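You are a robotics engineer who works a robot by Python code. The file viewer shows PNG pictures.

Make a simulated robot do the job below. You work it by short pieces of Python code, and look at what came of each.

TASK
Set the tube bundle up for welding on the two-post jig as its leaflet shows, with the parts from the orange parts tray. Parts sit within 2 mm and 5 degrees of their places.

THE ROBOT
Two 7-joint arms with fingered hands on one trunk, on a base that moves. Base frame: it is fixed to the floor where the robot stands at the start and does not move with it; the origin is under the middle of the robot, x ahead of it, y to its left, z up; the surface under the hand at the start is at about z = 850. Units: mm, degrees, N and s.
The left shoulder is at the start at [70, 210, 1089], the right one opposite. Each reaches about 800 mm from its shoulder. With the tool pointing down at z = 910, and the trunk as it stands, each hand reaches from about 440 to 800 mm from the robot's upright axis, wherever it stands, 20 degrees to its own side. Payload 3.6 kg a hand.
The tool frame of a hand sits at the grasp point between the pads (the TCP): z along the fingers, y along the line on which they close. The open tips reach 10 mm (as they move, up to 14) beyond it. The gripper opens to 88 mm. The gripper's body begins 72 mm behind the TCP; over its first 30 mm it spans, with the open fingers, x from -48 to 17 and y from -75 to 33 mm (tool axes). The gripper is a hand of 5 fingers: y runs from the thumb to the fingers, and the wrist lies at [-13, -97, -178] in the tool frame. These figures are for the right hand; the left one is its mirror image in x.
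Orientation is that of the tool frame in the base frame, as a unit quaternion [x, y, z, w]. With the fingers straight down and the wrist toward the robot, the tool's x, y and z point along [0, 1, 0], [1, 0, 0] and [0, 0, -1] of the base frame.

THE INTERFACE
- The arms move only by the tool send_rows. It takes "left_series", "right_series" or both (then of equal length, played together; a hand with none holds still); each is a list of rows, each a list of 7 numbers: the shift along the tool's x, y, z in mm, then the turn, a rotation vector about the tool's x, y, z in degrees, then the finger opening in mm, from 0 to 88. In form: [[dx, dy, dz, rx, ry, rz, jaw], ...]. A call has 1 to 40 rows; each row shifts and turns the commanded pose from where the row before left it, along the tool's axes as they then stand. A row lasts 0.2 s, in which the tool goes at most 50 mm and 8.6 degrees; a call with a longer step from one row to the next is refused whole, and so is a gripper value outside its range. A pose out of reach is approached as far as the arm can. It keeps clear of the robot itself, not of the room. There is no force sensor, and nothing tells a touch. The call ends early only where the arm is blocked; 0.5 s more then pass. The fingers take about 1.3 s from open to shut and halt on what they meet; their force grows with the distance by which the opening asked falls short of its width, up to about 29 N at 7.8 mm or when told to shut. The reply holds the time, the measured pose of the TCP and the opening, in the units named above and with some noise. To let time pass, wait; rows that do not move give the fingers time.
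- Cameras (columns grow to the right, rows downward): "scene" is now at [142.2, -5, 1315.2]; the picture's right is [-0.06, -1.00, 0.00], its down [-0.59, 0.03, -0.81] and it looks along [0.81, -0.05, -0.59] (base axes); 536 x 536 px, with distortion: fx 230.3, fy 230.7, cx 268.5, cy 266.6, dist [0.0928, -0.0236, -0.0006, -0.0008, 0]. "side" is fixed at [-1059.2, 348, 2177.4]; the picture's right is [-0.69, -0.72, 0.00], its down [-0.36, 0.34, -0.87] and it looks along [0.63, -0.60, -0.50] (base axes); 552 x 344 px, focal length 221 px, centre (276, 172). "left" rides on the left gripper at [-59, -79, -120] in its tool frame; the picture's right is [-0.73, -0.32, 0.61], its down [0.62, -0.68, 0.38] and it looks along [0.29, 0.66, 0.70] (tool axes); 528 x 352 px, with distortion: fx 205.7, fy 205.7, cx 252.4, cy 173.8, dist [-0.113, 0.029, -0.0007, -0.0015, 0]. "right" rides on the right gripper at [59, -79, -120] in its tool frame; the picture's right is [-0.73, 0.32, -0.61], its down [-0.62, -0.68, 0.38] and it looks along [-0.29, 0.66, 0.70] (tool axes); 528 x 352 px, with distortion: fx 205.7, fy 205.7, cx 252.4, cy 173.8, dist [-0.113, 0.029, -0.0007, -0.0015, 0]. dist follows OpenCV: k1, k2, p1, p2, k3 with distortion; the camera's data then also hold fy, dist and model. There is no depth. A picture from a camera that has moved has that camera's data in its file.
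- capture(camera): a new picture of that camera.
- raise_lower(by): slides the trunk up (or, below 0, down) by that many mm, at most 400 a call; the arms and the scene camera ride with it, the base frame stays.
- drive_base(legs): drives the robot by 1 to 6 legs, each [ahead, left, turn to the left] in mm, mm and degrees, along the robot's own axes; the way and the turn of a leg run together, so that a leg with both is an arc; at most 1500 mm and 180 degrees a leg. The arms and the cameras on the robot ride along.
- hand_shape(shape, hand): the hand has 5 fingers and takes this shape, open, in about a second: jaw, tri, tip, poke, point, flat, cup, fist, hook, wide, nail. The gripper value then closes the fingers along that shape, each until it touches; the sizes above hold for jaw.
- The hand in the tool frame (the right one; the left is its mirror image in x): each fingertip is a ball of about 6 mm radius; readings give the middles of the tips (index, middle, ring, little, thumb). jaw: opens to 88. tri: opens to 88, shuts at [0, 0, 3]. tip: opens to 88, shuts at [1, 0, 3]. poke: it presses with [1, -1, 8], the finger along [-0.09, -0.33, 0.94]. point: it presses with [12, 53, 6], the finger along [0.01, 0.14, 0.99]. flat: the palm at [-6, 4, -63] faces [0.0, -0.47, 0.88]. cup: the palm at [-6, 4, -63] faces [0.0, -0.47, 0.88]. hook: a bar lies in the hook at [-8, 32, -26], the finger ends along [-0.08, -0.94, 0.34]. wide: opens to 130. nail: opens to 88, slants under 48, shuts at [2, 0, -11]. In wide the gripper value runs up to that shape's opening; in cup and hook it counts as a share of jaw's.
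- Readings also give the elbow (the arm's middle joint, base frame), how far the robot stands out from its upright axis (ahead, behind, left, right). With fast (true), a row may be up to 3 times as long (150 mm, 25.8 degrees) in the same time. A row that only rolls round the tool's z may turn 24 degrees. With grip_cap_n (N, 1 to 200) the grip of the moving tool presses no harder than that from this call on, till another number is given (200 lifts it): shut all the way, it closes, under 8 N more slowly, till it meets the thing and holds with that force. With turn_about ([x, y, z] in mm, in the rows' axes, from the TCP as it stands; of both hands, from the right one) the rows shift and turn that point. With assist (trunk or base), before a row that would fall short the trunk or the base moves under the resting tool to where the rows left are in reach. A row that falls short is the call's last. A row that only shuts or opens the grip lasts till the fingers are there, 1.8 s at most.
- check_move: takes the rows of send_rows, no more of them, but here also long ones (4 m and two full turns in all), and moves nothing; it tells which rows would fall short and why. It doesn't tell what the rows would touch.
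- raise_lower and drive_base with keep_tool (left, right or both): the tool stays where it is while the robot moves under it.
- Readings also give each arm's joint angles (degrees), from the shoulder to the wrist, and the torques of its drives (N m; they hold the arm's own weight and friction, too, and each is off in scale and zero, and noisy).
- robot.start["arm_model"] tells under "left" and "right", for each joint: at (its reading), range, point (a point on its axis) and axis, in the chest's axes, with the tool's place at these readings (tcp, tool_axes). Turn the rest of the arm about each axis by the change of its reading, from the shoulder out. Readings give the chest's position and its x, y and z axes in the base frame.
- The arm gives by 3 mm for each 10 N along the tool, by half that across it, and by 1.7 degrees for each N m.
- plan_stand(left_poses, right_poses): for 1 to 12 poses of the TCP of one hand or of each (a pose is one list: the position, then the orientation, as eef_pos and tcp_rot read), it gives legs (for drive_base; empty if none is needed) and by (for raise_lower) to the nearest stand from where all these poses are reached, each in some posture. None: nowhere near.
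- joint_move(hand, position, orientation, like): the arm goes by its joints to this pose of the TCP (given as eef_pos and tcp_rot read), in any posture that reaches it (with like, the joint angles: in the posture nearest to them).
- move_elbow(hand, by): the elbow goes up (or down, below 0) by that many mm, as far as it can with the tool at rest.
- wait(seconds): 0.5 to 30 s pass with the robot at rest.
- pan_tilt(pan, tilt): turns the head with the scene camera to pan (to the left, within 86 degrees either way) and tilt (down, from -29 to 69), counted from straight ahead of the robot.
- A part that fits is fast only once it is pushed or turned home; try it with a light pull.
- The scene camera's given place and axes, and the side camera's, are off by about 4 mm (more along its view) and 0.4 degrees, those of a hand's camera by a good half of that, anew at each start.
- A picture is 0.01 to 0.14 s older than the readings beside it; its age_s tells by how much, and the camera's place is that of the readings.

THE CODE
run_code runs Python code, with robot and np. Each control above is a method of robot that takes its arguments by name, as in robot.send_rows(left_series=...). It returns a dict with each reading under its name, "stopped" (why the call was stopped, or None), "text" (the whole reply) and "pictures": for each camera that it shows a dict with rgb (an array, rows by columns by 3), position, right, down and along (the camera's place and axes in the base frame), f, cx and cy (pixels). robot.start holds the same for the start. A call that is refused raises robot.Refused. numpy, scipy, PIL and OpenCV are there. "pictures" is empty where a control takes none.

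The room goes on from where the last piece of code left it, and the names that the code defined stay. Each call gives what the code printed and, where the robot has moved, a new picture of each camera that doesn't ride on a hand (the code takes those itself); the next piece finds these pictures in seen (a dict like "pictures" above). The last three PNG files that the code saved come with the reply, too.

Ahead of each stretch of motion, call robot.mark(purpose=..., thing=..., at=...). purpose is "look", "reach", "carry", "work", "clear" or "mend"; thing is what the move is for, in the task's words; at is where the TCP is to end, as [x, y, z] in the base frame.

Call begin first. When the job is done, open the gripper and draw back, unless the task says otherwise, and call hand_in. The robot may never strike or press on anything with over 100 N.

Request:
begin()

```text
The code runs in /workdir/runs/start0.
t: 0.0
left_eef_pos: [554.7, 206.3, 1079.1]
left_tcp_rot: [0.707, 0.707, 0.0, 0.0]
left_opening: 87.7
left_shape: jaw
left_fingertips: [[-4.9, 48.7, 2.7], [8.5, 49.6, 2.5], [23.1, 50.0, 0.6], [36.0, 48.0, -16.0], [0.1, -50.4, 0.6]]
left_joint angles: [115.2, 50.8, -91.8, 102.6, 80.2, -80.9, 52.7]
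left_joint torques: [13.24, -3.53, 6.9, -0.49, -0.32, 0.26, -0.08]
left_elbow: [265.8, 426.8, 1177.9]
right_eef_pos: [538.5, -182.6, 1124.0]
right_tcp_rot: [0.707, 0.707, 0.0, 0.0]
right_opening: 87.5
right_shape: jaw
right_fingertips: [[4.4, 49.6, 1.6], [-8.9, 50.1, 3.1], [-23.2, 50.3, -0.1], [-35.0, 48.5, -15.5], [-0.7, -50.2, 0.1]]
right_joint angles: [127.3, 46.5, -99.3, 100.9, 88.3, -80.9, 54.5]
right_joint torques: [14.7, -1.41, 4.65, -2.63, -0.43, 0.31, 0.04]
right_elbow: [256.5, -413.9, 1227.5]
trunk travel left (down, up): [-625.0, 315.0]
robot x, y, heading: [1.8, 3.6, 0.0]
stands out: [618.0, 267.0, 496.0, 483.0]
chest position: [2.2, 0.3, 1089.1]
chest axes: [[1.0, 0.0, -0.0029], [0.0, 1.0, -0.0001], [0.0029, 0.0001, 1.0]]
head pan, tilt: [-3.3, 35.9]
at 0 s; pictures: scene, side
```

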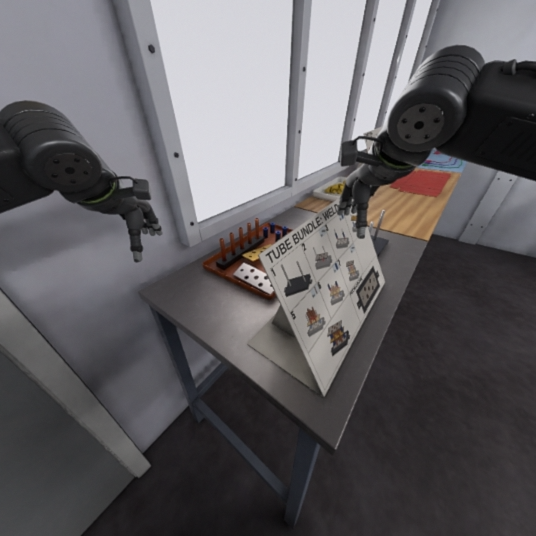

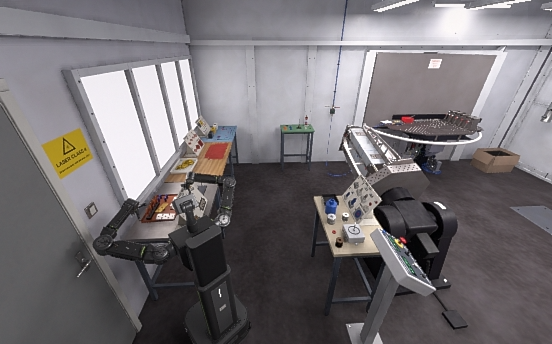

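```python
from PIL import Image
import cv2, json
print(robot.start.keys())
P={}
for c in ['scene','side','left','right']:
    r=robot.capture(camera=c)
    P[c]=r['pictures'][c]
    print(c,{k:v for k,v in P[c].items() if k!='rgb'})
def save(p,name,box=None,s=3):
    im=Image.fromarray(np.asarray(p['rgb']).astype(np.uint8))
    if box: im=im.crop(box)
    im=im.resize((int(im.width*s),int(im.height*s)),Image.LANCZOS)
    im.save(name)
save(P['scene'],'a.png',(180,160,460,420),4)
save(P['left'],'l.png',None,2)
save(P['right'],'r.png',None,2)
print(robot.start['arm_model'])
```

```text
dict_keys(['stopped', 'text', 't', 'left_eef_pos', 'left_tcp_rot', 'left_opening', 'left_shape', 'left_fingertips', 'left_joint angles', 'left_joint torques', 'left_elbow', 'right_eef_pos', 'right_tcp_rot', 'right_opening', 'right_shape', 'right_fingertips', 'right_joint angles', 'right_joint torques', 'right_elbow', 'trunk travel left (down, up)', 'robot x, y, heading', 'stands out', 'chest position', 'chest axes', 'head pan, tilt', 'pictures', 'arm_model'])
scene {'position': array([ 142.2,   -5. , 1315.2]), 'right': array([-5.740e-02, -9.984e-01,  3.000e-04]), 'down': array([-0.5877,  0.0336, -0.8084]), 'along': array([ 0.8071, -0.0465, -0.5886]), 'f': 230.3, 'cx': 268.5, 'cy': 266.6, 'fy': 230.7, 'dist': array([ 0.0928, -0.0236, -0.0006, -0.0008,  0.    ]), 'model': 'radial', 'age_s': 0.073}
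side {'position': array([-1059.2,   348. ,  2177.4]), 'right': array([-0.6918, -0.7221,  0.    ]), 'down': array([-0.3586,  0.3436, -0.868 ]), 'along': array([ 0.6267, -0.6005, -0.4966]), 'f': 221.4, 'cx': 276.0, 'cy': 172.0, 'age_s': 0.083}
left {'position': array([ 474.7,  147.8, 1198.7]), 'right': array([-0.3242, -0.7258, -0.6067]), 'down': array([-0.6816,  0.624 , -0.3822]), 'along': array([ 0.6559,  0.2897, -0.697 ]), 'f': 205.7, 'cx': 252.4, 'cy': 173.8, 'fy': 205.7, 'dist': array([-0.113 ,  0.029 , -0.0007, -0.0015,  0.    ]), 'model': 'radial', 'age_s': 0.086}
right {'position': array([ 457.9, -125.8, 1244.1]), 'right': array([ 0.3236, -0.7266,  0.606 ]), 'down': array([-0.6824, -0.6229, -0.3826]), 'along': array([ 0.6555, -0.2897, -0.6974]), 'f': 205.7, 'cx': 252.4, 'cy': 173.8, 'fy': 205.7, 'dist': array([-0.113 ,  0.029 , -0.0007, -0.0015,  0.    ]), 'model': 'radial', 'age_s': 0.087}
{'left': {'at': [115.25, 50.85, -91.82, 102.59, 80.19, -80.95, 52.66], 'range': [[-66.0, 170.0], [-23.0, 147.0], [-147.0, 147.0], [2.0, 144.0], [-164.0, 164.0], [-81.0, 81.0], [-172.0, 172.0]], 'point': [[66.9, 142.3, 0.4], [66.9, 210.2, 0.4], [119.4, 281.6, 25.3], [262.6, 429.7, 92.3], [336.7, 374.6, 124.1], [450.0, 219.1, 171.1], [483.3, 219.1, 127.4]], 'axis': [[0.0, -1.0, -0.0001], [-0.4291, -0.0001, 0.9033], [-0.5703, -0.7754, -0.271], [0.4067, 0.0201, -0.9134], [-0.5722, 0.785, -0.2375], [-0.6325, -0.6067, -0.4815], [-0.6055, -0.0003, 0.7958]], 'slides': [False, False, False, False, False, False, False], 'tcp': [547.7, 206.6, -6.3], 'tool_axes': [[-0.0003, 1.0, 0.0001], [1.0, 0.0003, 0.0047], [0.0047, 0.0001, -1.0]]}, 'right': {'at': [127.26, 46.54, -99.33, 100.89, 88.35, -80.94, 54.49], 'range': [[-66.0, 170.0], [-23.0, 147.0], [-147.0, 147.0], [2.0, 144.0], [-164.0, 164.0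], [-81.0, 81.0], [-172.0, 172.0]], 'point': [[66.9, -142.5, 0.3], [66.9, -210.4, 0.3], [117.1, -277.2, 38.8], [253.9, -413.3, 137.5], [324.6, -355.5, 171.8], [433.9, -196.3, 215.8], [467.2, -196.3, 172.0]], 'axis': [[0.0, -1.0, -0.0001], [0.6078, 0.0001, -0.7941], [0.5462, -0.7259, 0.418], [-0.5062, 0.1115, 0.8552], [0.5521, 0.8036, 0.2221], [0.6476, -0.5811, 0.4928], [0.6055, -0.0002, -0.7959]], 'slides': [False, False, False, False, False, False, False], 'tcp': [531.6, -183.7, 38.4], 'tool_axes': [[0.0004, 1.0, 0.0001], [1.0, -0.0004, 0.0046], [0.0046, 0.0001, -1.0]]}}
at 0 s; pictures: a.png, l.png, r.png
```

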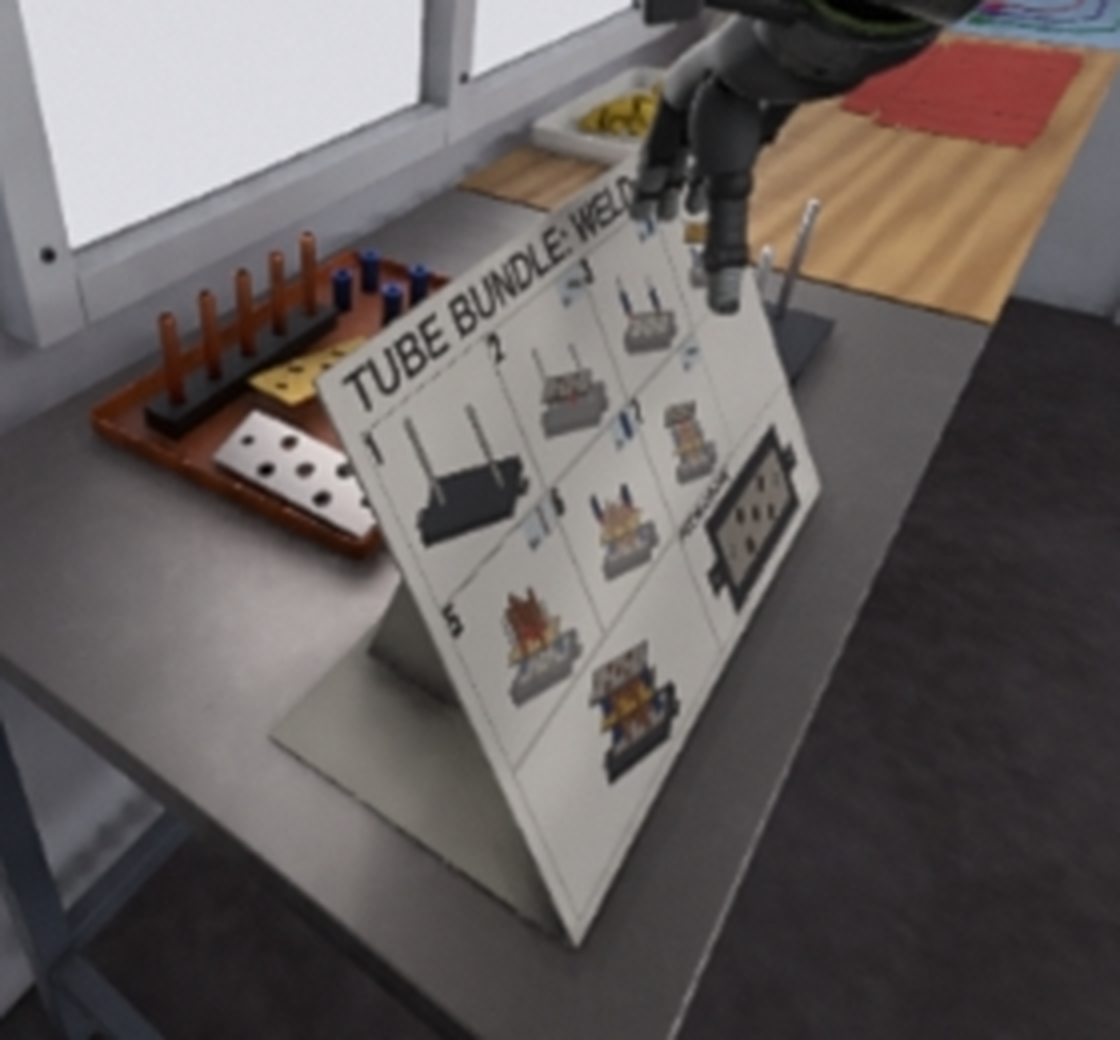

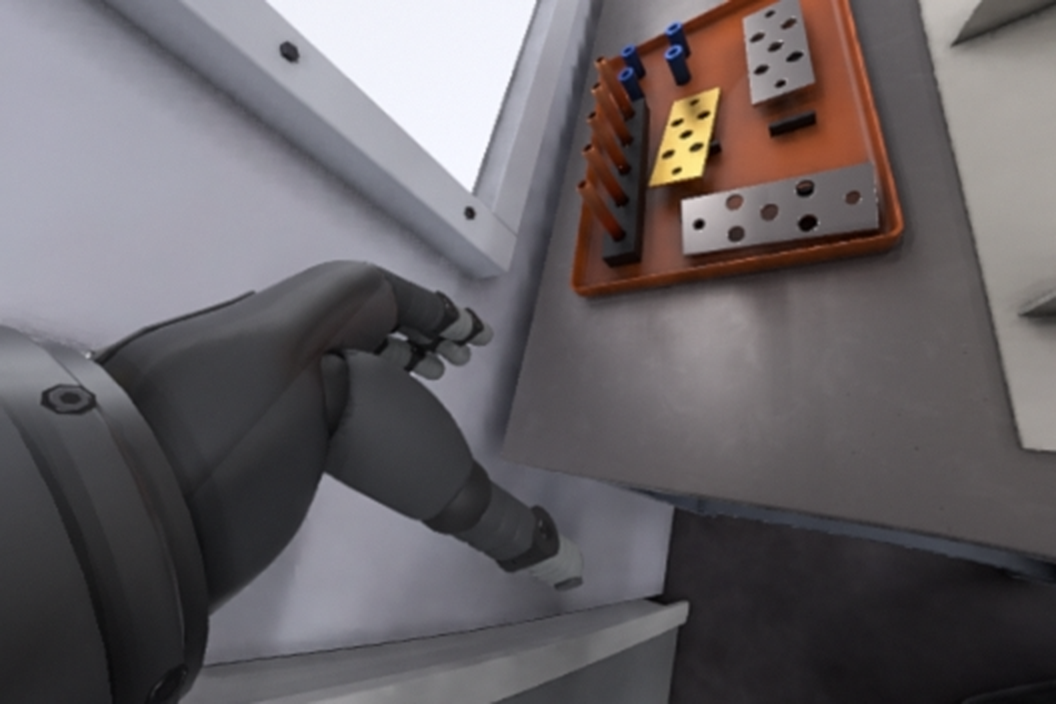

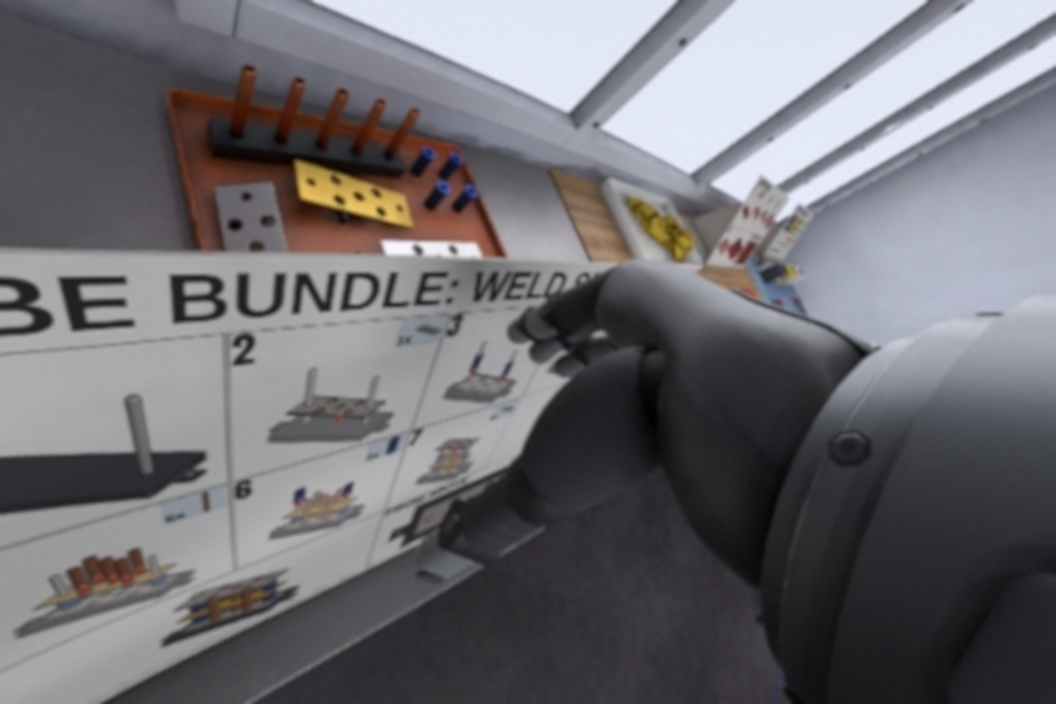

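```python
from scipy.spatial.transform import Rotation as Rot
np.set_printoptions(precision=1,suppress=True,linewidth=150)
def K(p): return np.array([[p['f'],0,p['cx']],[0,p.get('fy',p['f']),p['cy']],[0,0,1.]])
def D(p): return np.array(p.get('dist',np.zeros(5)),float)
def Rm(p): return np.array([p['right'],p['down'],p['along']],float)
def ray(p,uv):
    u=cv2.undistortPointsIter(np.array(uv,float).reshape(-1,1,2),K(p),D(p),None,None,(cv2.TERM_CRITERIA_COUNT|cv2.TERM_CRITERIA_EPS,100,1e-9)).reshape(-1,2)
    d=np.c_[u,np.ones(len(u))]@Rm(p)
    return d/np.linalg.norm(d,axis=1)[:,None]
def onz(p,uv,z):
    d=ray(p,uv); o=np.array(p['position'])
    return o+d*((z-o[2])/d[:,2])[:,None]
def proj(p,X):
    X=np.array(X,float).reshape(-1,3)
    c=(X-np.array(p['position']))@Rm(p).T
    uv,_=cv2.projectPoints(c,np.zeros(3),np.zeros(3),K(p),D(p))
    return uv.reshape(-1,2)
def tri(obs):
    A=np.zeros((3,3));b=np.zeros(3)
    for p,uv in obs:
        d=ray(p,uv)[0];M=np.eye(3)-np.outer(d,d);A+=M;b+=M@np.array(p['position'])
    X=np.linalg.solve(A,b)
    return X,[np.round(proj(p,X)[0]-uv,1) for p,uv in obs]
P0=dict(P)
s=P['scene']
print('table corners',onz(s,[(139,293),(335,449),(429,240),(296,206)],850))
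print(tri([(s,(139,293)),(P['left'],(250,229))]))
print('leaflet base',onz(s,[(248,344),(324,396),(385,283)],850))
print('tray',onz(s,[(203,264),(271,298)],865))
print(tri([(s,(203,264)),(P['left'],(287,146)),(P['right'],(85,46))]))
print('leaflet top left', tri([(s,(259,255))]*1+[(P['side'],(179,196))]))
print('jig',onz(s,[(388,240),(378,256)],865))
print('post tops',onz(s,[(383,210)],980))
save(P['side'],'a.png',(60,90,460,344),3)
save(P['scene'],'b.png',None,2)
sd=P['side']
print('other table',onz(sd,[(313,196),(333,256),(392,252)],850))
print('floor',onz(sd,[(325,303),(312,254),(349,325),(155,298)],0))
```

```text
table corners [[ 671.8  340.   850. ]
 [ 277.3 -120.1  850. ]
 [ 919.8 -678.   850. ]
 [1316.1 -218.8  850. ]]
(array([696. , 360.3, 829.4]), [array([-1.7, -0.1]), array([ 1.5, -1.2])])
leaflet base [[ 477.1   23.5  850. ]
 [ 356.  -123.5  850. ]
 [ 674.3 -393.9  850. ]]
tray [[786.7 177.4 865. ]
 [610.5 -39.  865. ]]
(array([784.3, 180.9, 864.3]), [array([-1.2,  0.6]), array([ 1.4, -0.9]), array([ 0.8, -0.8])])
leaflet top left (array([ 207.3,   -6.3, 1305.1]), [array([  -0.6, -110. ]), array([1.6, 3.9])])
jig [[ 906.2 -509.2  865. ]
 [ 800.  -424.3  865. ]]
post tops [[ 922.7 -462.5  980. ]]
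other table [[    2.  -1188.9   850. ]
 [ -556.9  -706.4   850. ]
 [ -838.6 -1052.2   850. ]]
floor [[ -495.7  -852.6     0. ]
 [  -44.1 -1224.1     0. ]
 [ -759.8  -845.8     0. ]
 [  700.8   325.3     0. ]]
at 0 s; pictures: a.png, b.png
```

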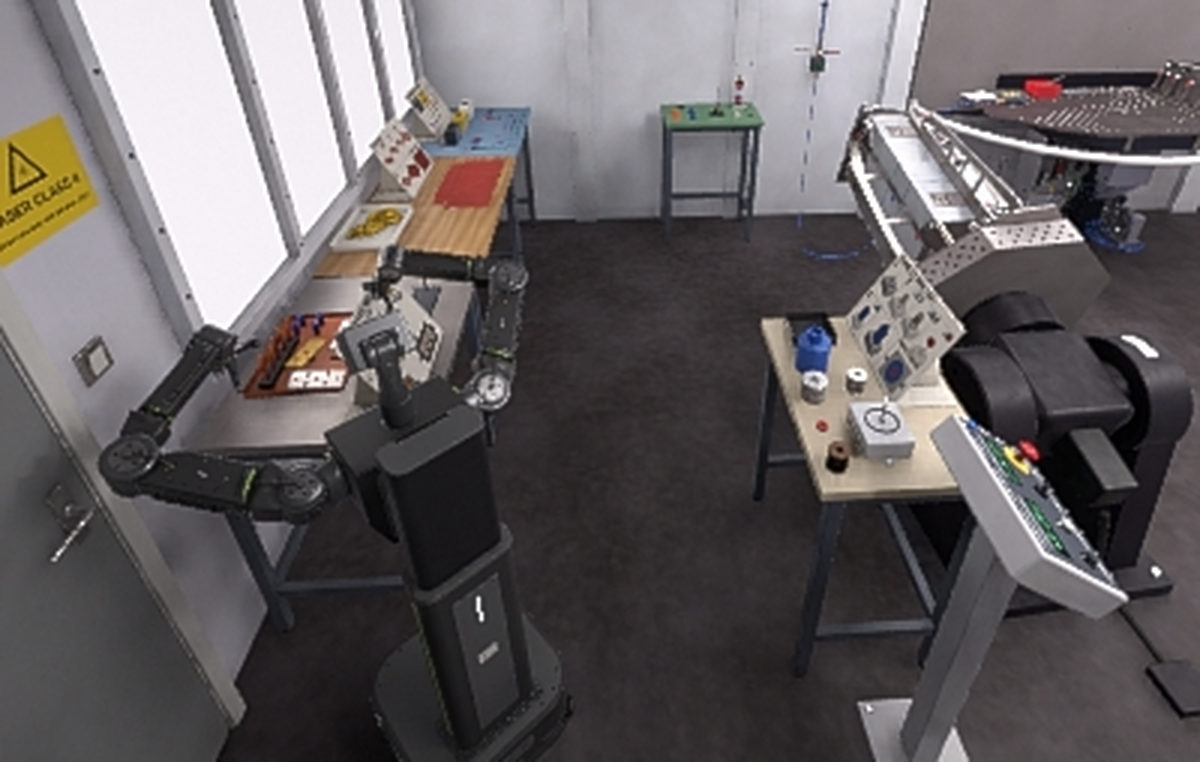

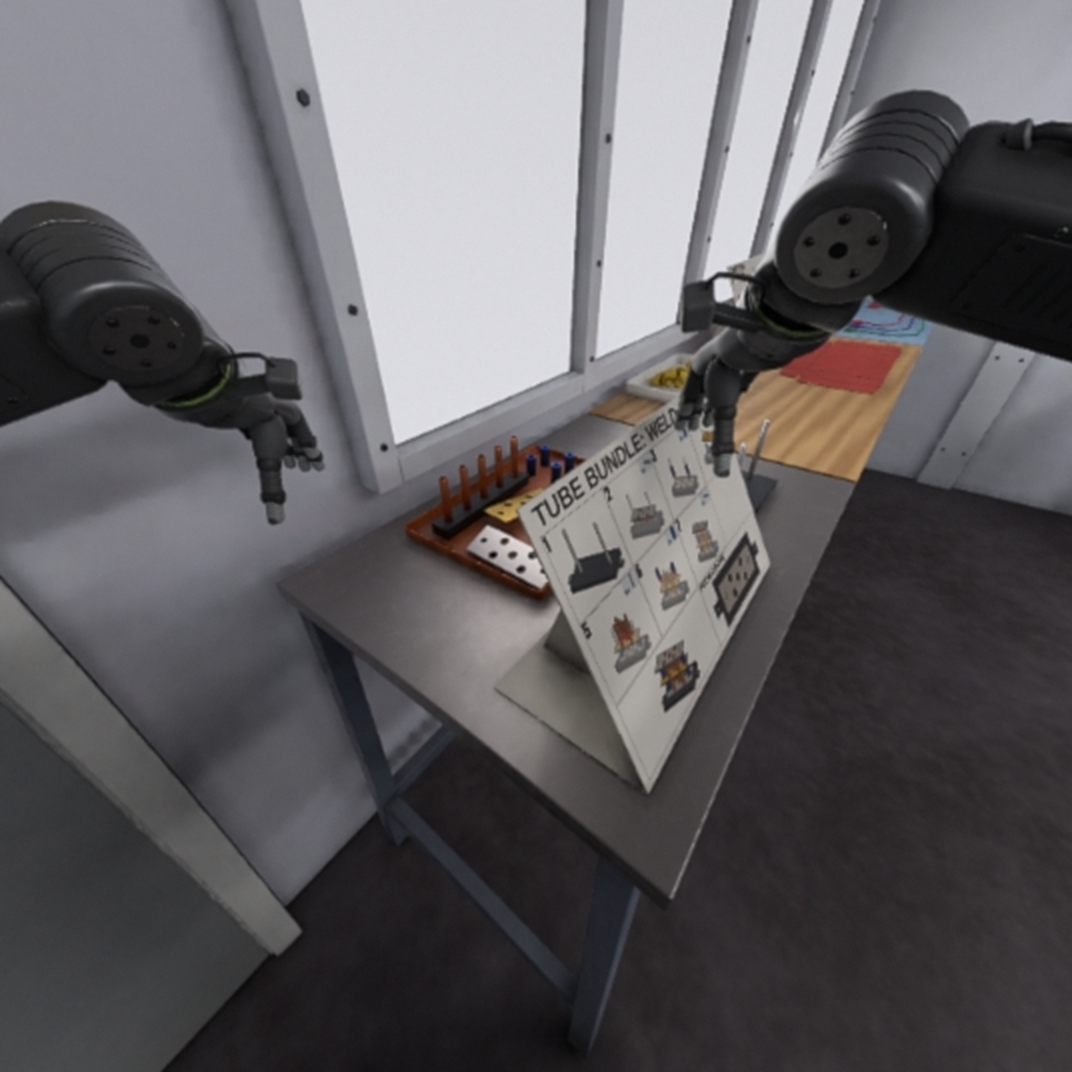

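```python
O=np.array([277.3,-120.1,0]); a=np.arctan2(-678+120.1,919.8-277.3)
U=np.array([np.cos(a),np.sin(a),0]);V=np.array([-np.sin(a),np.cos(a),0]);Z=np.array([0,0,1.])
B=np.array([U,V,Z]).T
def toB(X): return (np.array(X,float)-O)@B
def frB(X): return np.array(X,float)@B.T+O
print(np.degrees(a))
def onplane(p,uv,p0,n):
    d=ray(p,uv);o=np.array(p['position']);return o+d*(((np.array(p0)-o)@n)/(d@n))[:,None]
print('top left',toB(onplane(s,[(259,255),(324,396)],frB([60,0,0]),U)))
print('top right',toB(onplane(s,[(385,283),(366,229)],frB([480,0,0]),U)))
print('hands',toB(robot.start['left_eef_pos']),toB(robot.start['right_eef_pos']),toB(robot.start['left_elbow']),toB(robot.start['right_elbow']))
L=P['left'];Rr=P['right']
for n,o in {'tube1':[(s,(221.5,238.5)),(L,(290.5,92)),(Rr,(124.5,34))],'tube5':[(s,(257,218.5)),(L,(301,30)),(Rr,(207.5,55))],
 'sp':[(s,(272.5,223.5)),(L,(315,25)),(Rr,(215,76))],'yel':[(s,(242,255)),(L,(325,93)),(Rr,(147,80))],'grey':[(s,(243,262.5)),(L,(341,100)),(Rr,(136.5,91))]}.items():
    X,e=tri(o);print(n,toB(X),e)
print(toB(onz(L,[(372,8),(376,52),(408,42),(341,100),(343,127),(439,114),(436,82),(451,120),(287,146)],880)))
```

```text
-40.968659202428775
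top left [[  60.   201.1 1111.3]
 [  60.    48.6  853.2]]
top right [[ 480.    53.6  849.5]
 [ 480.   149.  1003.8]]
hands [  -4.5  428.3 1079.1] [ 238.2  124.1 1124. ] [-367.3  405.4 1177.9] [ 176.9 -235.5 1227.5]
tube1 [240.4 511.6 954.5] [array([-0.7,  0.3]), array([1.7, 0.4]), array([ 1.3, -1.5])]
tube5 [423.7 518.6 954.8] [array([-0.6,  0.3]), array([ 0.8, -0.1]), array([ 0.9, -0.6])]
sp [465.2 492.8 924.8] [array([-3.7,  0.8]), array([ 4.9, -0.2]), array([ 4.3, -1.3])]
yel [295.6 482.  875.6] [array([-0.5,  0.3]), array([1.2, 0.1]), array([ 1. , -0.9])]
grey [267.1 447.9 874.4] [array([0.1, 0.3]), array([0.7, 0.5]), array([ 0.5, -1.3])]
[[517.1 390.1 880. ]
 [366.9 383.6 880. ]
 [366.2 329.7 880. ]
 [263.5 447.3 880. ]
 [199.5 439.3 880. ]
 [197.6 299.3 880. ]
 [257.8 298.2 880. ]
 [184.7 286.9 880. ]
 [173.7 552.  880. ]]
at 0 s; pictures: none, as the robot has not moved
```

```python
ST=robot.start
def leg_to(cur,tgt):
    # cur,tgt: (x,y,heading deg) base frame; constant twist
    th=np.radians(((tgt[2]-cur[2]+180)%360)-180); h=np.radians(cur[2])+th/2
    d=np.array(tgt[:2])-np.array(cur[:2]); k=1 if abs(th)<1e-6 else (th/2)/np.sin(th/2)
    return [float(k*(d[0]*np.cos(h)+d[1]*np.sin(h))),float(k*(-d[0]*np.sin(h)+d[1]*np.cos(h))),float(np.degrees(th))]
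def stand(u,v,hd):
    p=frB([u,v,0]);return (p[0],p[1],hd+np.degrees(a))
c0=ST['robot x, y, heading'];s1=stand(-120,-490,90);s2=stand(330,-490,90)
legs=[leg_to(c0,s1),leg_to(s1,s2)];print(legs)
robot.mark(purpose='look',thing='leaflet',at=[float(x) for x in frB([124,63,1079])])
ST=robot.drive_base(legs=legs)
print(ST['text'])
x=ST['robot x, y, heading'];print(toB([x[0],x[1],0]),x[2]-np.degrees(a))
def cap(c): return robot.capture(camera=c)['pictures'][c]
P1={c:cap(c) for c in ['scene','left','right']}
save(P1['left'],'l.png',None,2);save(P1['right'],'r.png',None,2)
```

```text
[[-305.52128208653914, -331.0128978804436, 49.03134079757123], [-8.526512829121202e-14, -450.0000000000001, 0.0]]
t: 5.5
left_eef_pos: [406.5, -152.9, 1080.0]
left_tcp_rot: [0.342, 0.94, -0.001, -0.001]
left_opening: 87.7
left_shape: jaw
left_fingertips: [[-4.9, 48.7, 2.7], [8.5, 49.6, 2.5], [23.1, 50.0, 0.6], [36.0, 48.0, -16.0], [0.1, -50.4, 0.6]]
left_joint angles: [115.3, 50.8, -91.8, 102.5, 80.3, -81.0, 52.6]
left_joint torques: [13.25, -3.56, 6.73, -1.21, -0.34, 0.26, -0.1]
left_elbow: [48.7, -226.8, 1181.5]
right_eef_pos: [695.1, -416.1, 1124.8]
right_tcp_rot: [0.343, 0.939, -0.001, 0.0]
right_opening: 87.5
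right_shape: jaw
right_fingertips: [[4.4, 49.6, 1.6], [-8.9, 50.1, 3.1], [-23.2, 50.3, -0.1], [-35.0, 48.5, -15.5], [-0.7, -50.2, 0.1]]
right_joint angles: [127.2, 46.5, -99.3, 100.8, 88.4, -81.0, 54.4]
right_joint torques: [14.61, -1.49, 4.76, -2.89, -0.45, 0.28, 0.03]
right_elbow: [688.5, -781.1, 1224.4]
trunk travel left (down, up): [-625.0, 315.0]
robot x, y, heading: [208.4, -709.1, 49.7]
stands out: [618.0, 267.0, 496.0, 483.0]
chest position: [209.7, -706.9, 1089.6]
chest axes: [[0.6441, 0.7649, -0.0029], [-0.7649, 0.6441, 0.0004], [0.0022, 0.0019, 1.0]]
head pan, tilt: [-3.3, 35.9]
[ 334.2 -489.9    0. ] 90.66865920242878
at 5 s; pictures: scene, side, l.png, r.png
```

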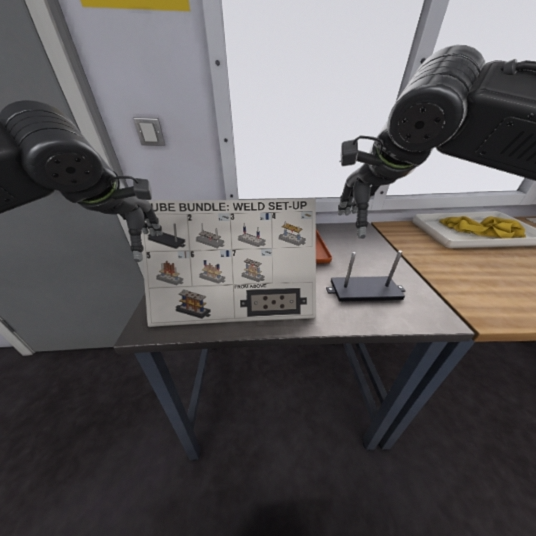

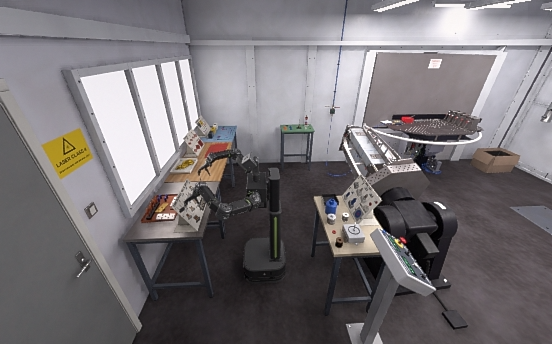

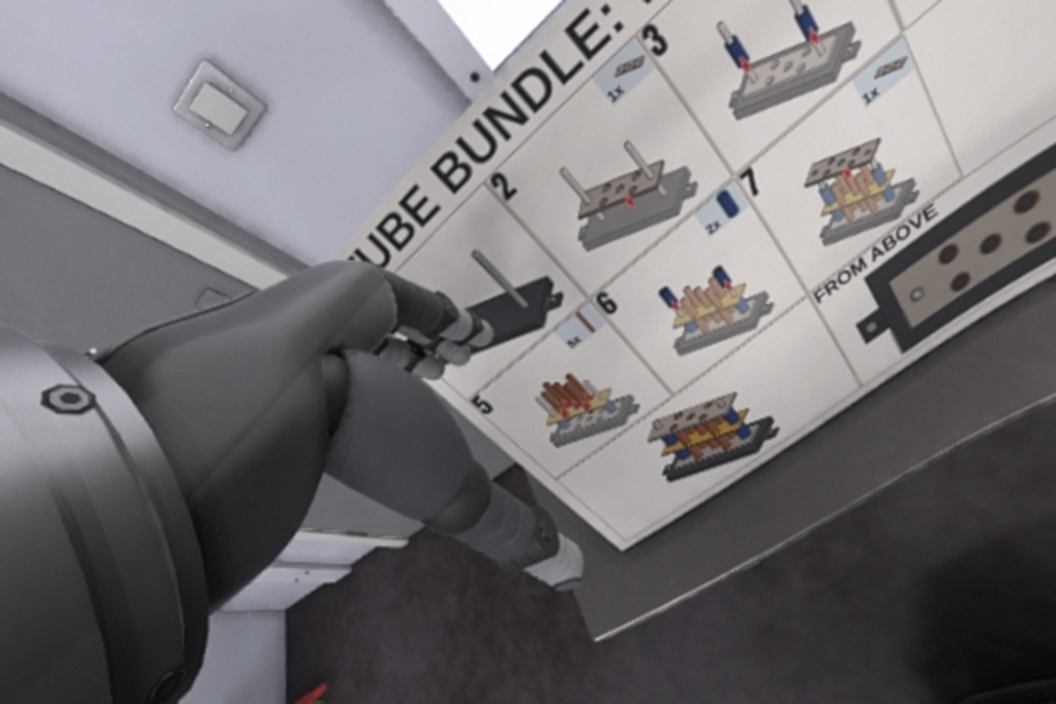

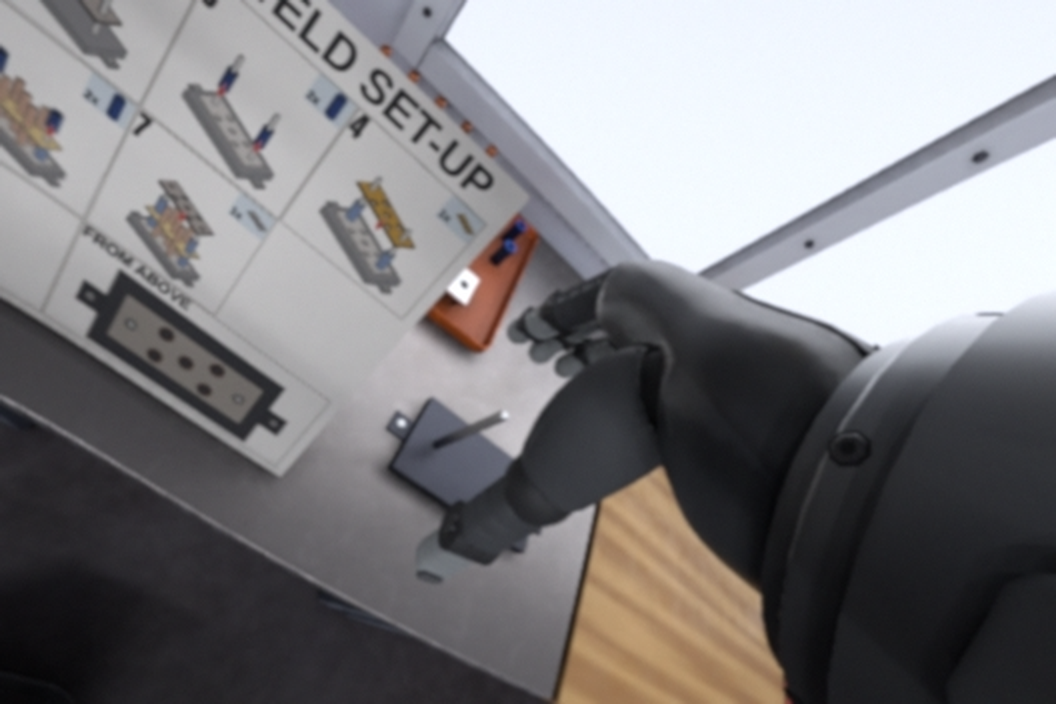

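```python
def capn(c,n=6):
    ps=[cap(c) for i in range(n)]
    p=dict(ps[0]);p['rgb']=np.mean([q['rgb'].astype(float) for q in ps],0)
    for k in ['position','right','down','along']: p[k]=np.mean([q[k] for q in ps],0)
    p['sd']=np.std([q['position'] for q in ps],0)
    return p
P1={c:capn(c) for c in ['scene','left','right']}
print([P1[c]['sd'] for c in P1])
def warp(p,p0,e1,e2,w,h,s):
    xs,ys=np.meshgrid((np.arange(int(w*s))+.5)/s,(np.arange(int(h*s))+.5)/s)
    X=np.array(p0)+xs[...,None]*np.array(e1)+ys[...,None]*np.array(e2)
    c=(X.reshape(-1,3)-p['position'])@Rm(p).T
    x=c[:,0]/c[:,2];y=c[:,1]/c[:,2];r2=x*x+y*y;k1,k2,p1,p2,k3=D(p)
    f=1+k1*r2+k2*r2*r2
    u=p['f']*(x*f+2*p1*x*y+p2*(r2+2*x*x))+p['cx'];v=p.get('fy',p['f'])*(y*f+p1*(r2+2*y*y)+2*p2*x*y)+p['cy']
    u[c[:,2]<0]=-10
    im=cv2.remap(np.asarray(p['rgb']).astype(np.float32),u.reshape(xs.shape).astype(np.float32),v.reshape(xs.shape).astype(np.float32),cv2.INTER_CUBIC)
    return np.clip(im,0,255).astype(np.uint8)
tl=frB([50,203,1115]);e2=frB([60,48.6,853.2])-frB([60,201.1,1111.3]);e2/=np.linalg.norm(e2)
Image.fromarray(warp(P1['left'],tl,U,e2,440,310,3.2)).save('l.png')
Image.fromarray(warp(P1['right'],tl,U,e2,440,310,3.2)).save('r.png')
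Image.fromarray(warp(P1['scene'],tl,U,e2,440,310,3.2)).save('s.png')
```

```text
[array([0., 0., 0.]), array([0., 0., 0.]), array([0., 0., 0.])]
at 5 s; pictures: l.png, r.png, s.png
```

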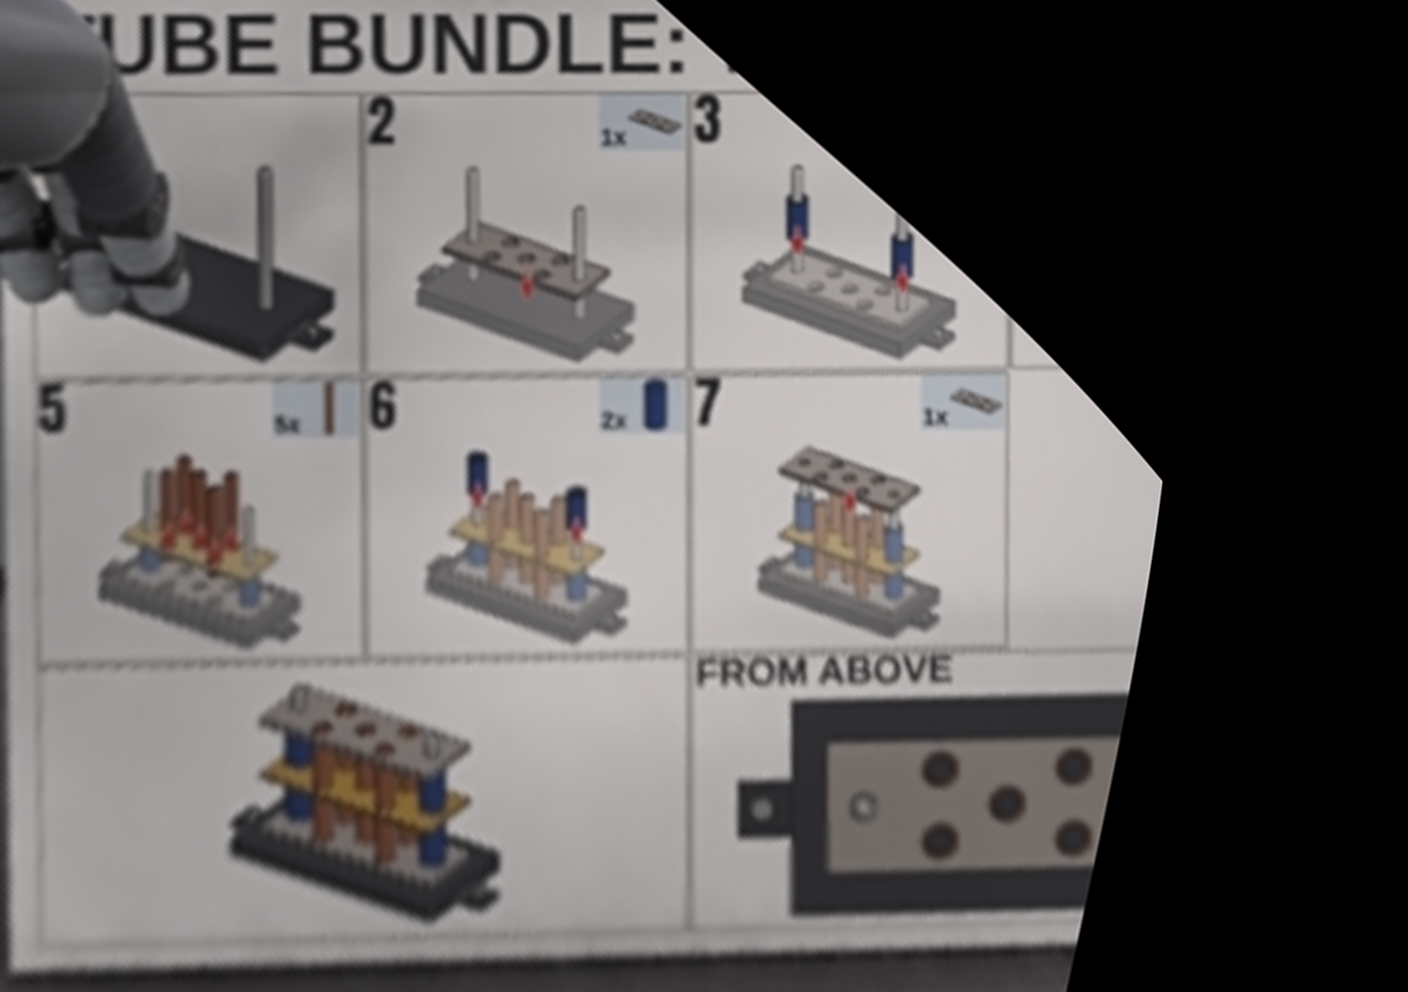

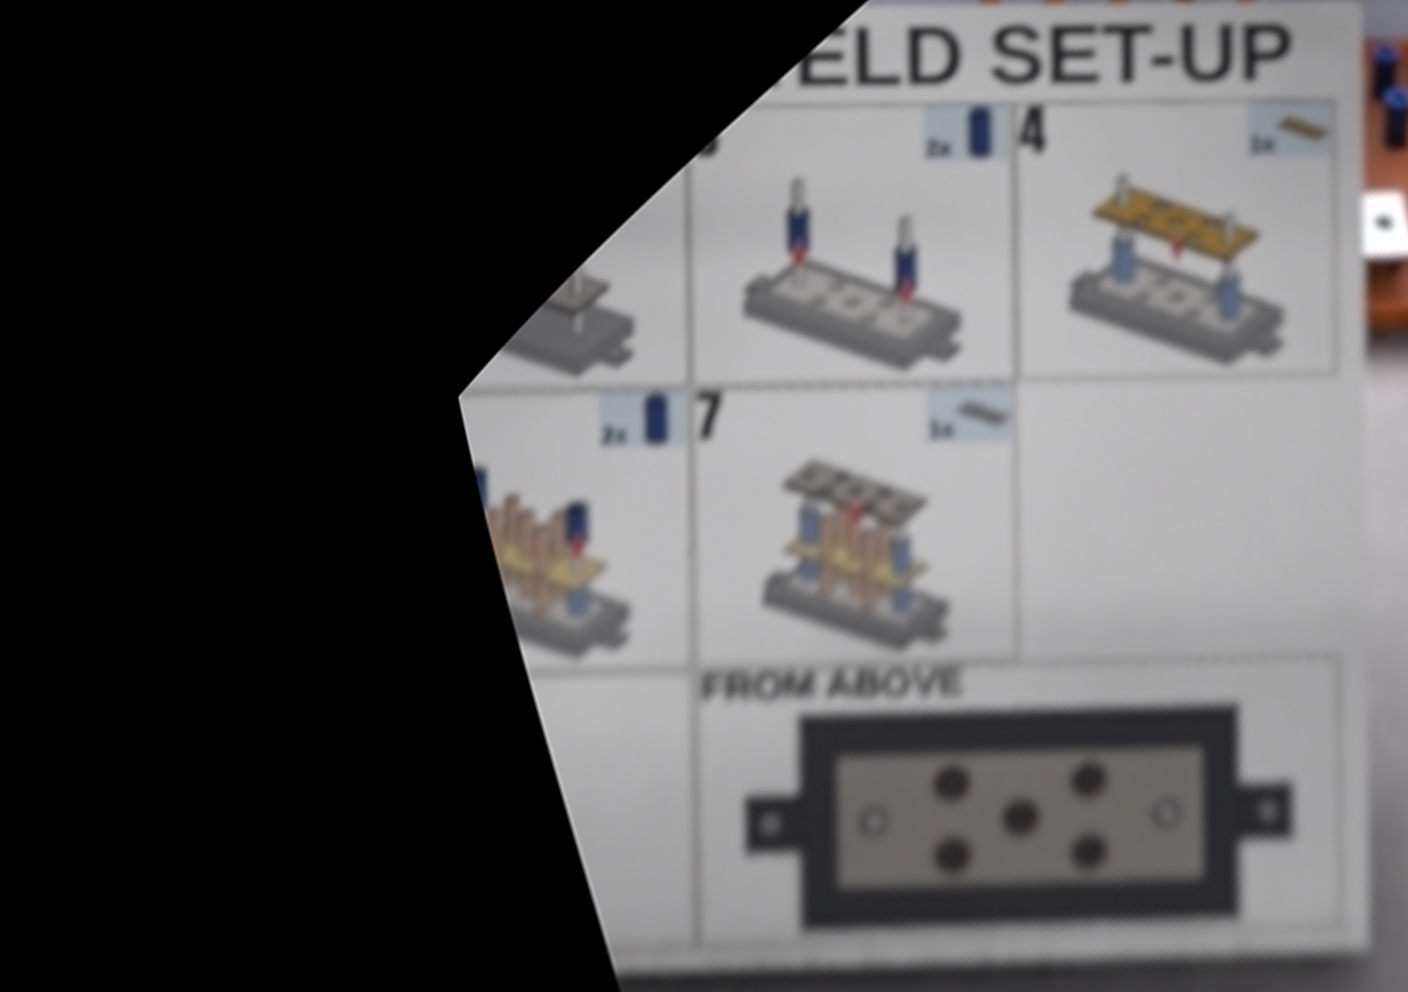

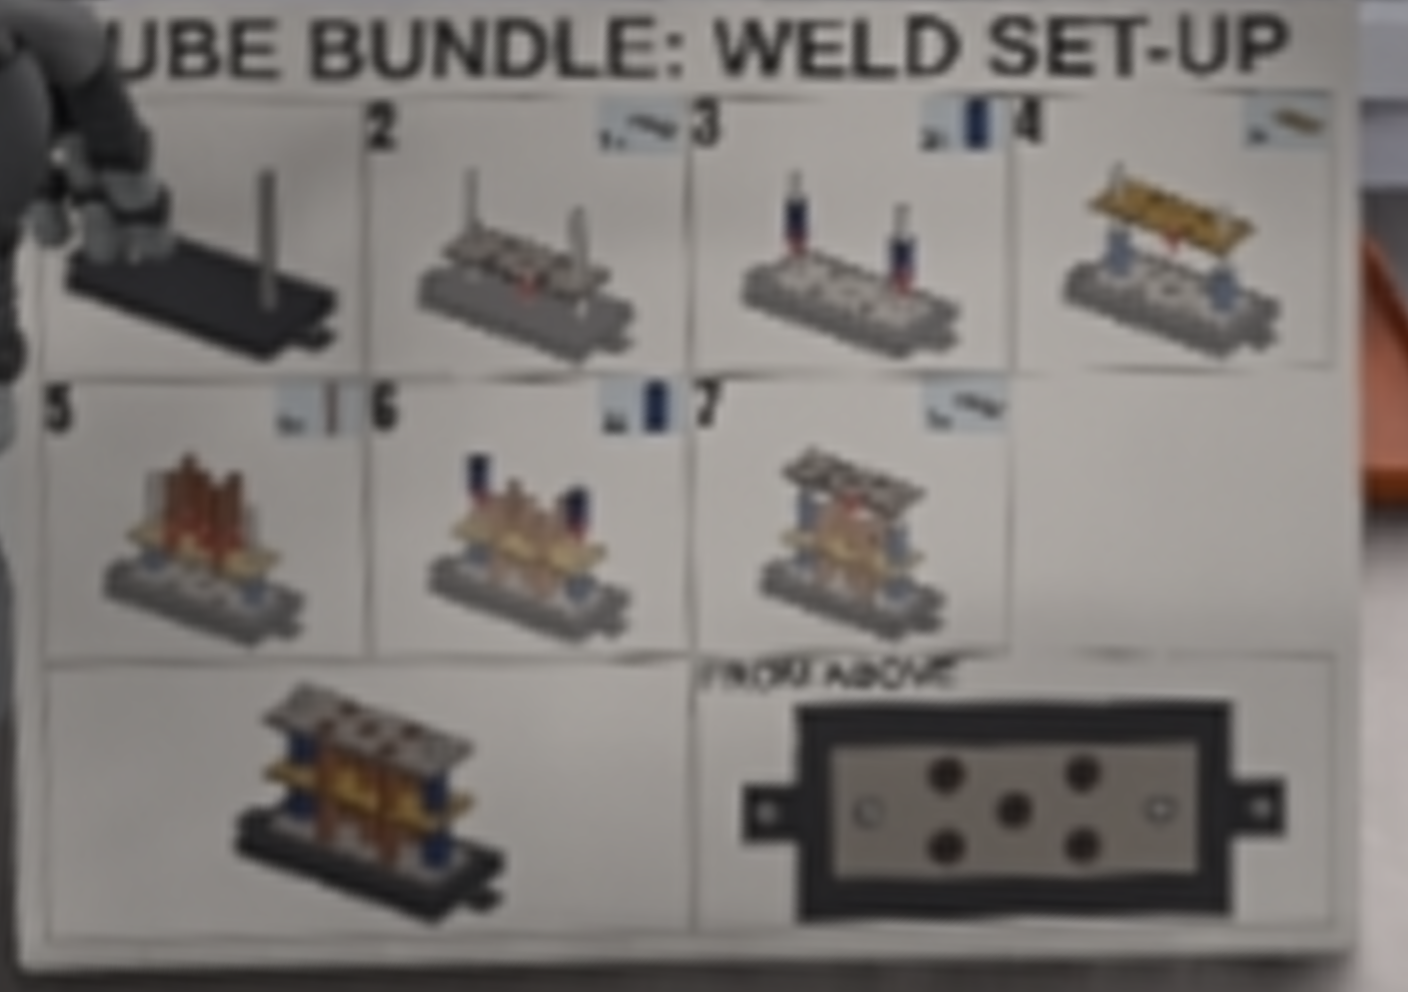

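```python
from PIL import ImageDraw
def zoom(p,name,box,s=6,pts=None,grid=10,gain=1.0):
    im=Image.fromarray(np.clip(np.asarray(p['rgb'])*gain,0,255).astype(np.uint8)).crop(box)
    im=im.resize((int(im.width*s),int(im.height*s)),Image.BICUBIC);d=ImageDraw.Draw(im)
    if grid:
        for x in range((box[0]//grid+1)*grid,box[2],grid):
            X=(x-box[0]+.5)*s;d.line([(X,0),(X,8)],fill=(0,255,0));d.text((X+2,8),str(x),fill=(0,255,0))
        for y in range((box[1]//grid+1)*grid,box[3],grid):
            Y=(y-box[1]+.5)*s;d.line([(0,Y),(8,Y)],fill=(0,255,0));d.text((10,Y-5),str(y),fill=(0,255,0))
    if pts is not None:
        for q in pts:
            X=(q[0]-box[0]+.5)*s;Y=(q[1]-box[1]+.5)*s
            d.ellipse([X-1.2,Y-1.2,X+1.2,Y+1.2],fill=(0,255,255))
    if name: im.save(name)
    return im
def ortho(p,u0,u1,v0,v1,z,s=4,name=None,grid=20,gain=1):
    im=Image.fromarray(np.clip(warp(p,frB([u0,v1,z]),U,-V,u1-u0,v1-v0,s)*float(gain),0,255).astype(np.uint8));d=ImageDraw.Draw(im)
    if grid:
        for x in range((u0//grid+1)*grid,u1,grid):
            X=(x-u0)*s;d.line([(X,0),(X,8)],fill=(0,255,0));d.text((X+2,8),str(x),fill=(0,255,0))
        for y in range((v0//grid+1)*grid,v1,grid):
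            Y=(v1-y)*s;d.line([(0,Y),(8,Y)],fill=(0,255,0));d.text((10,Y-5),str(y),fill=(0,255,0))
    if name: im.save(name)
    return im
zoom(P1['scene'],'s.png',(310,235,420,315),9)
ortho(P0['left'],160,560,260,580,875,3,'l.png')
zoom(P0['left'],'r.png',(275,0,460,155),6)
```

```text
at 5 s; pictures: s.png, l.png, r.png
```

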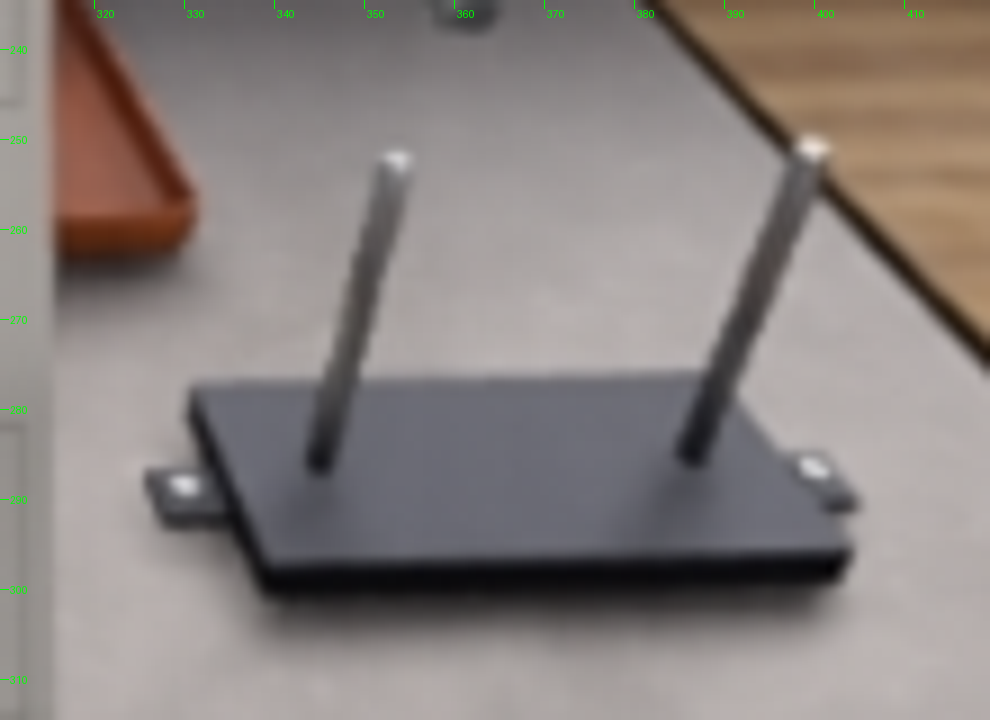

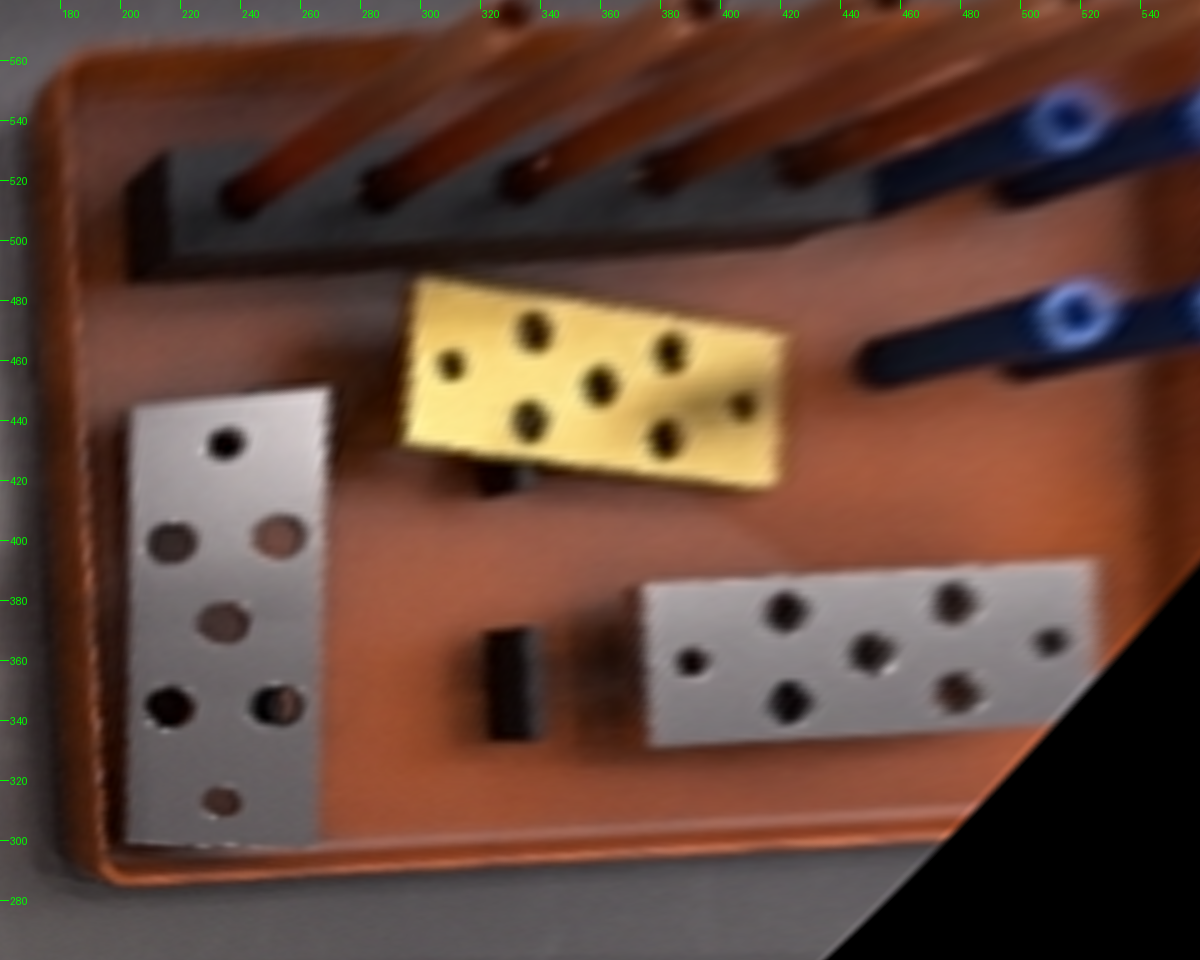

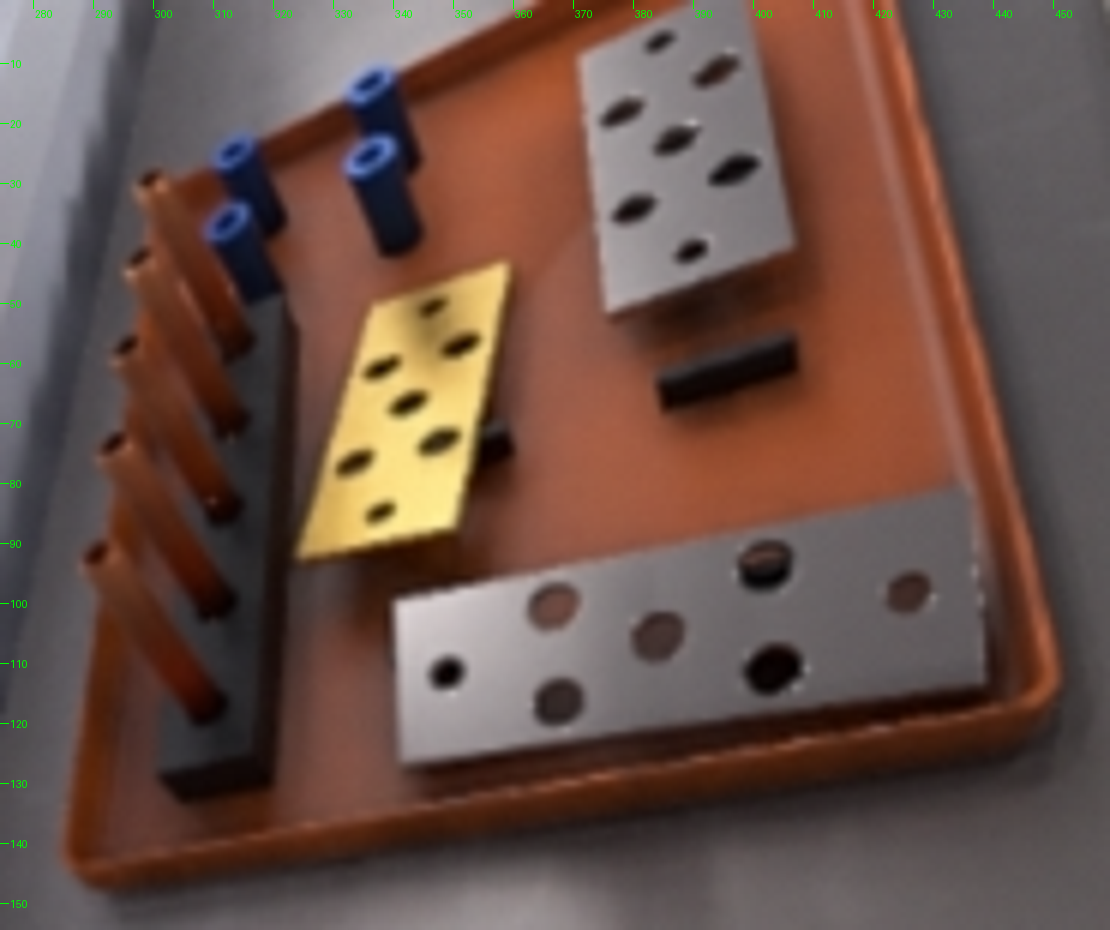

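```python
zoom(P0['right'],'r.png',(75,25,265,135),6)
zoom(P0['scene'],'s.png',(198,210,300,305),10)
zoom(P1['right'],'l.png',(180,85,290,260),6)
```

```text
at 5 s; pictures: r.png, s.png, l.png
```

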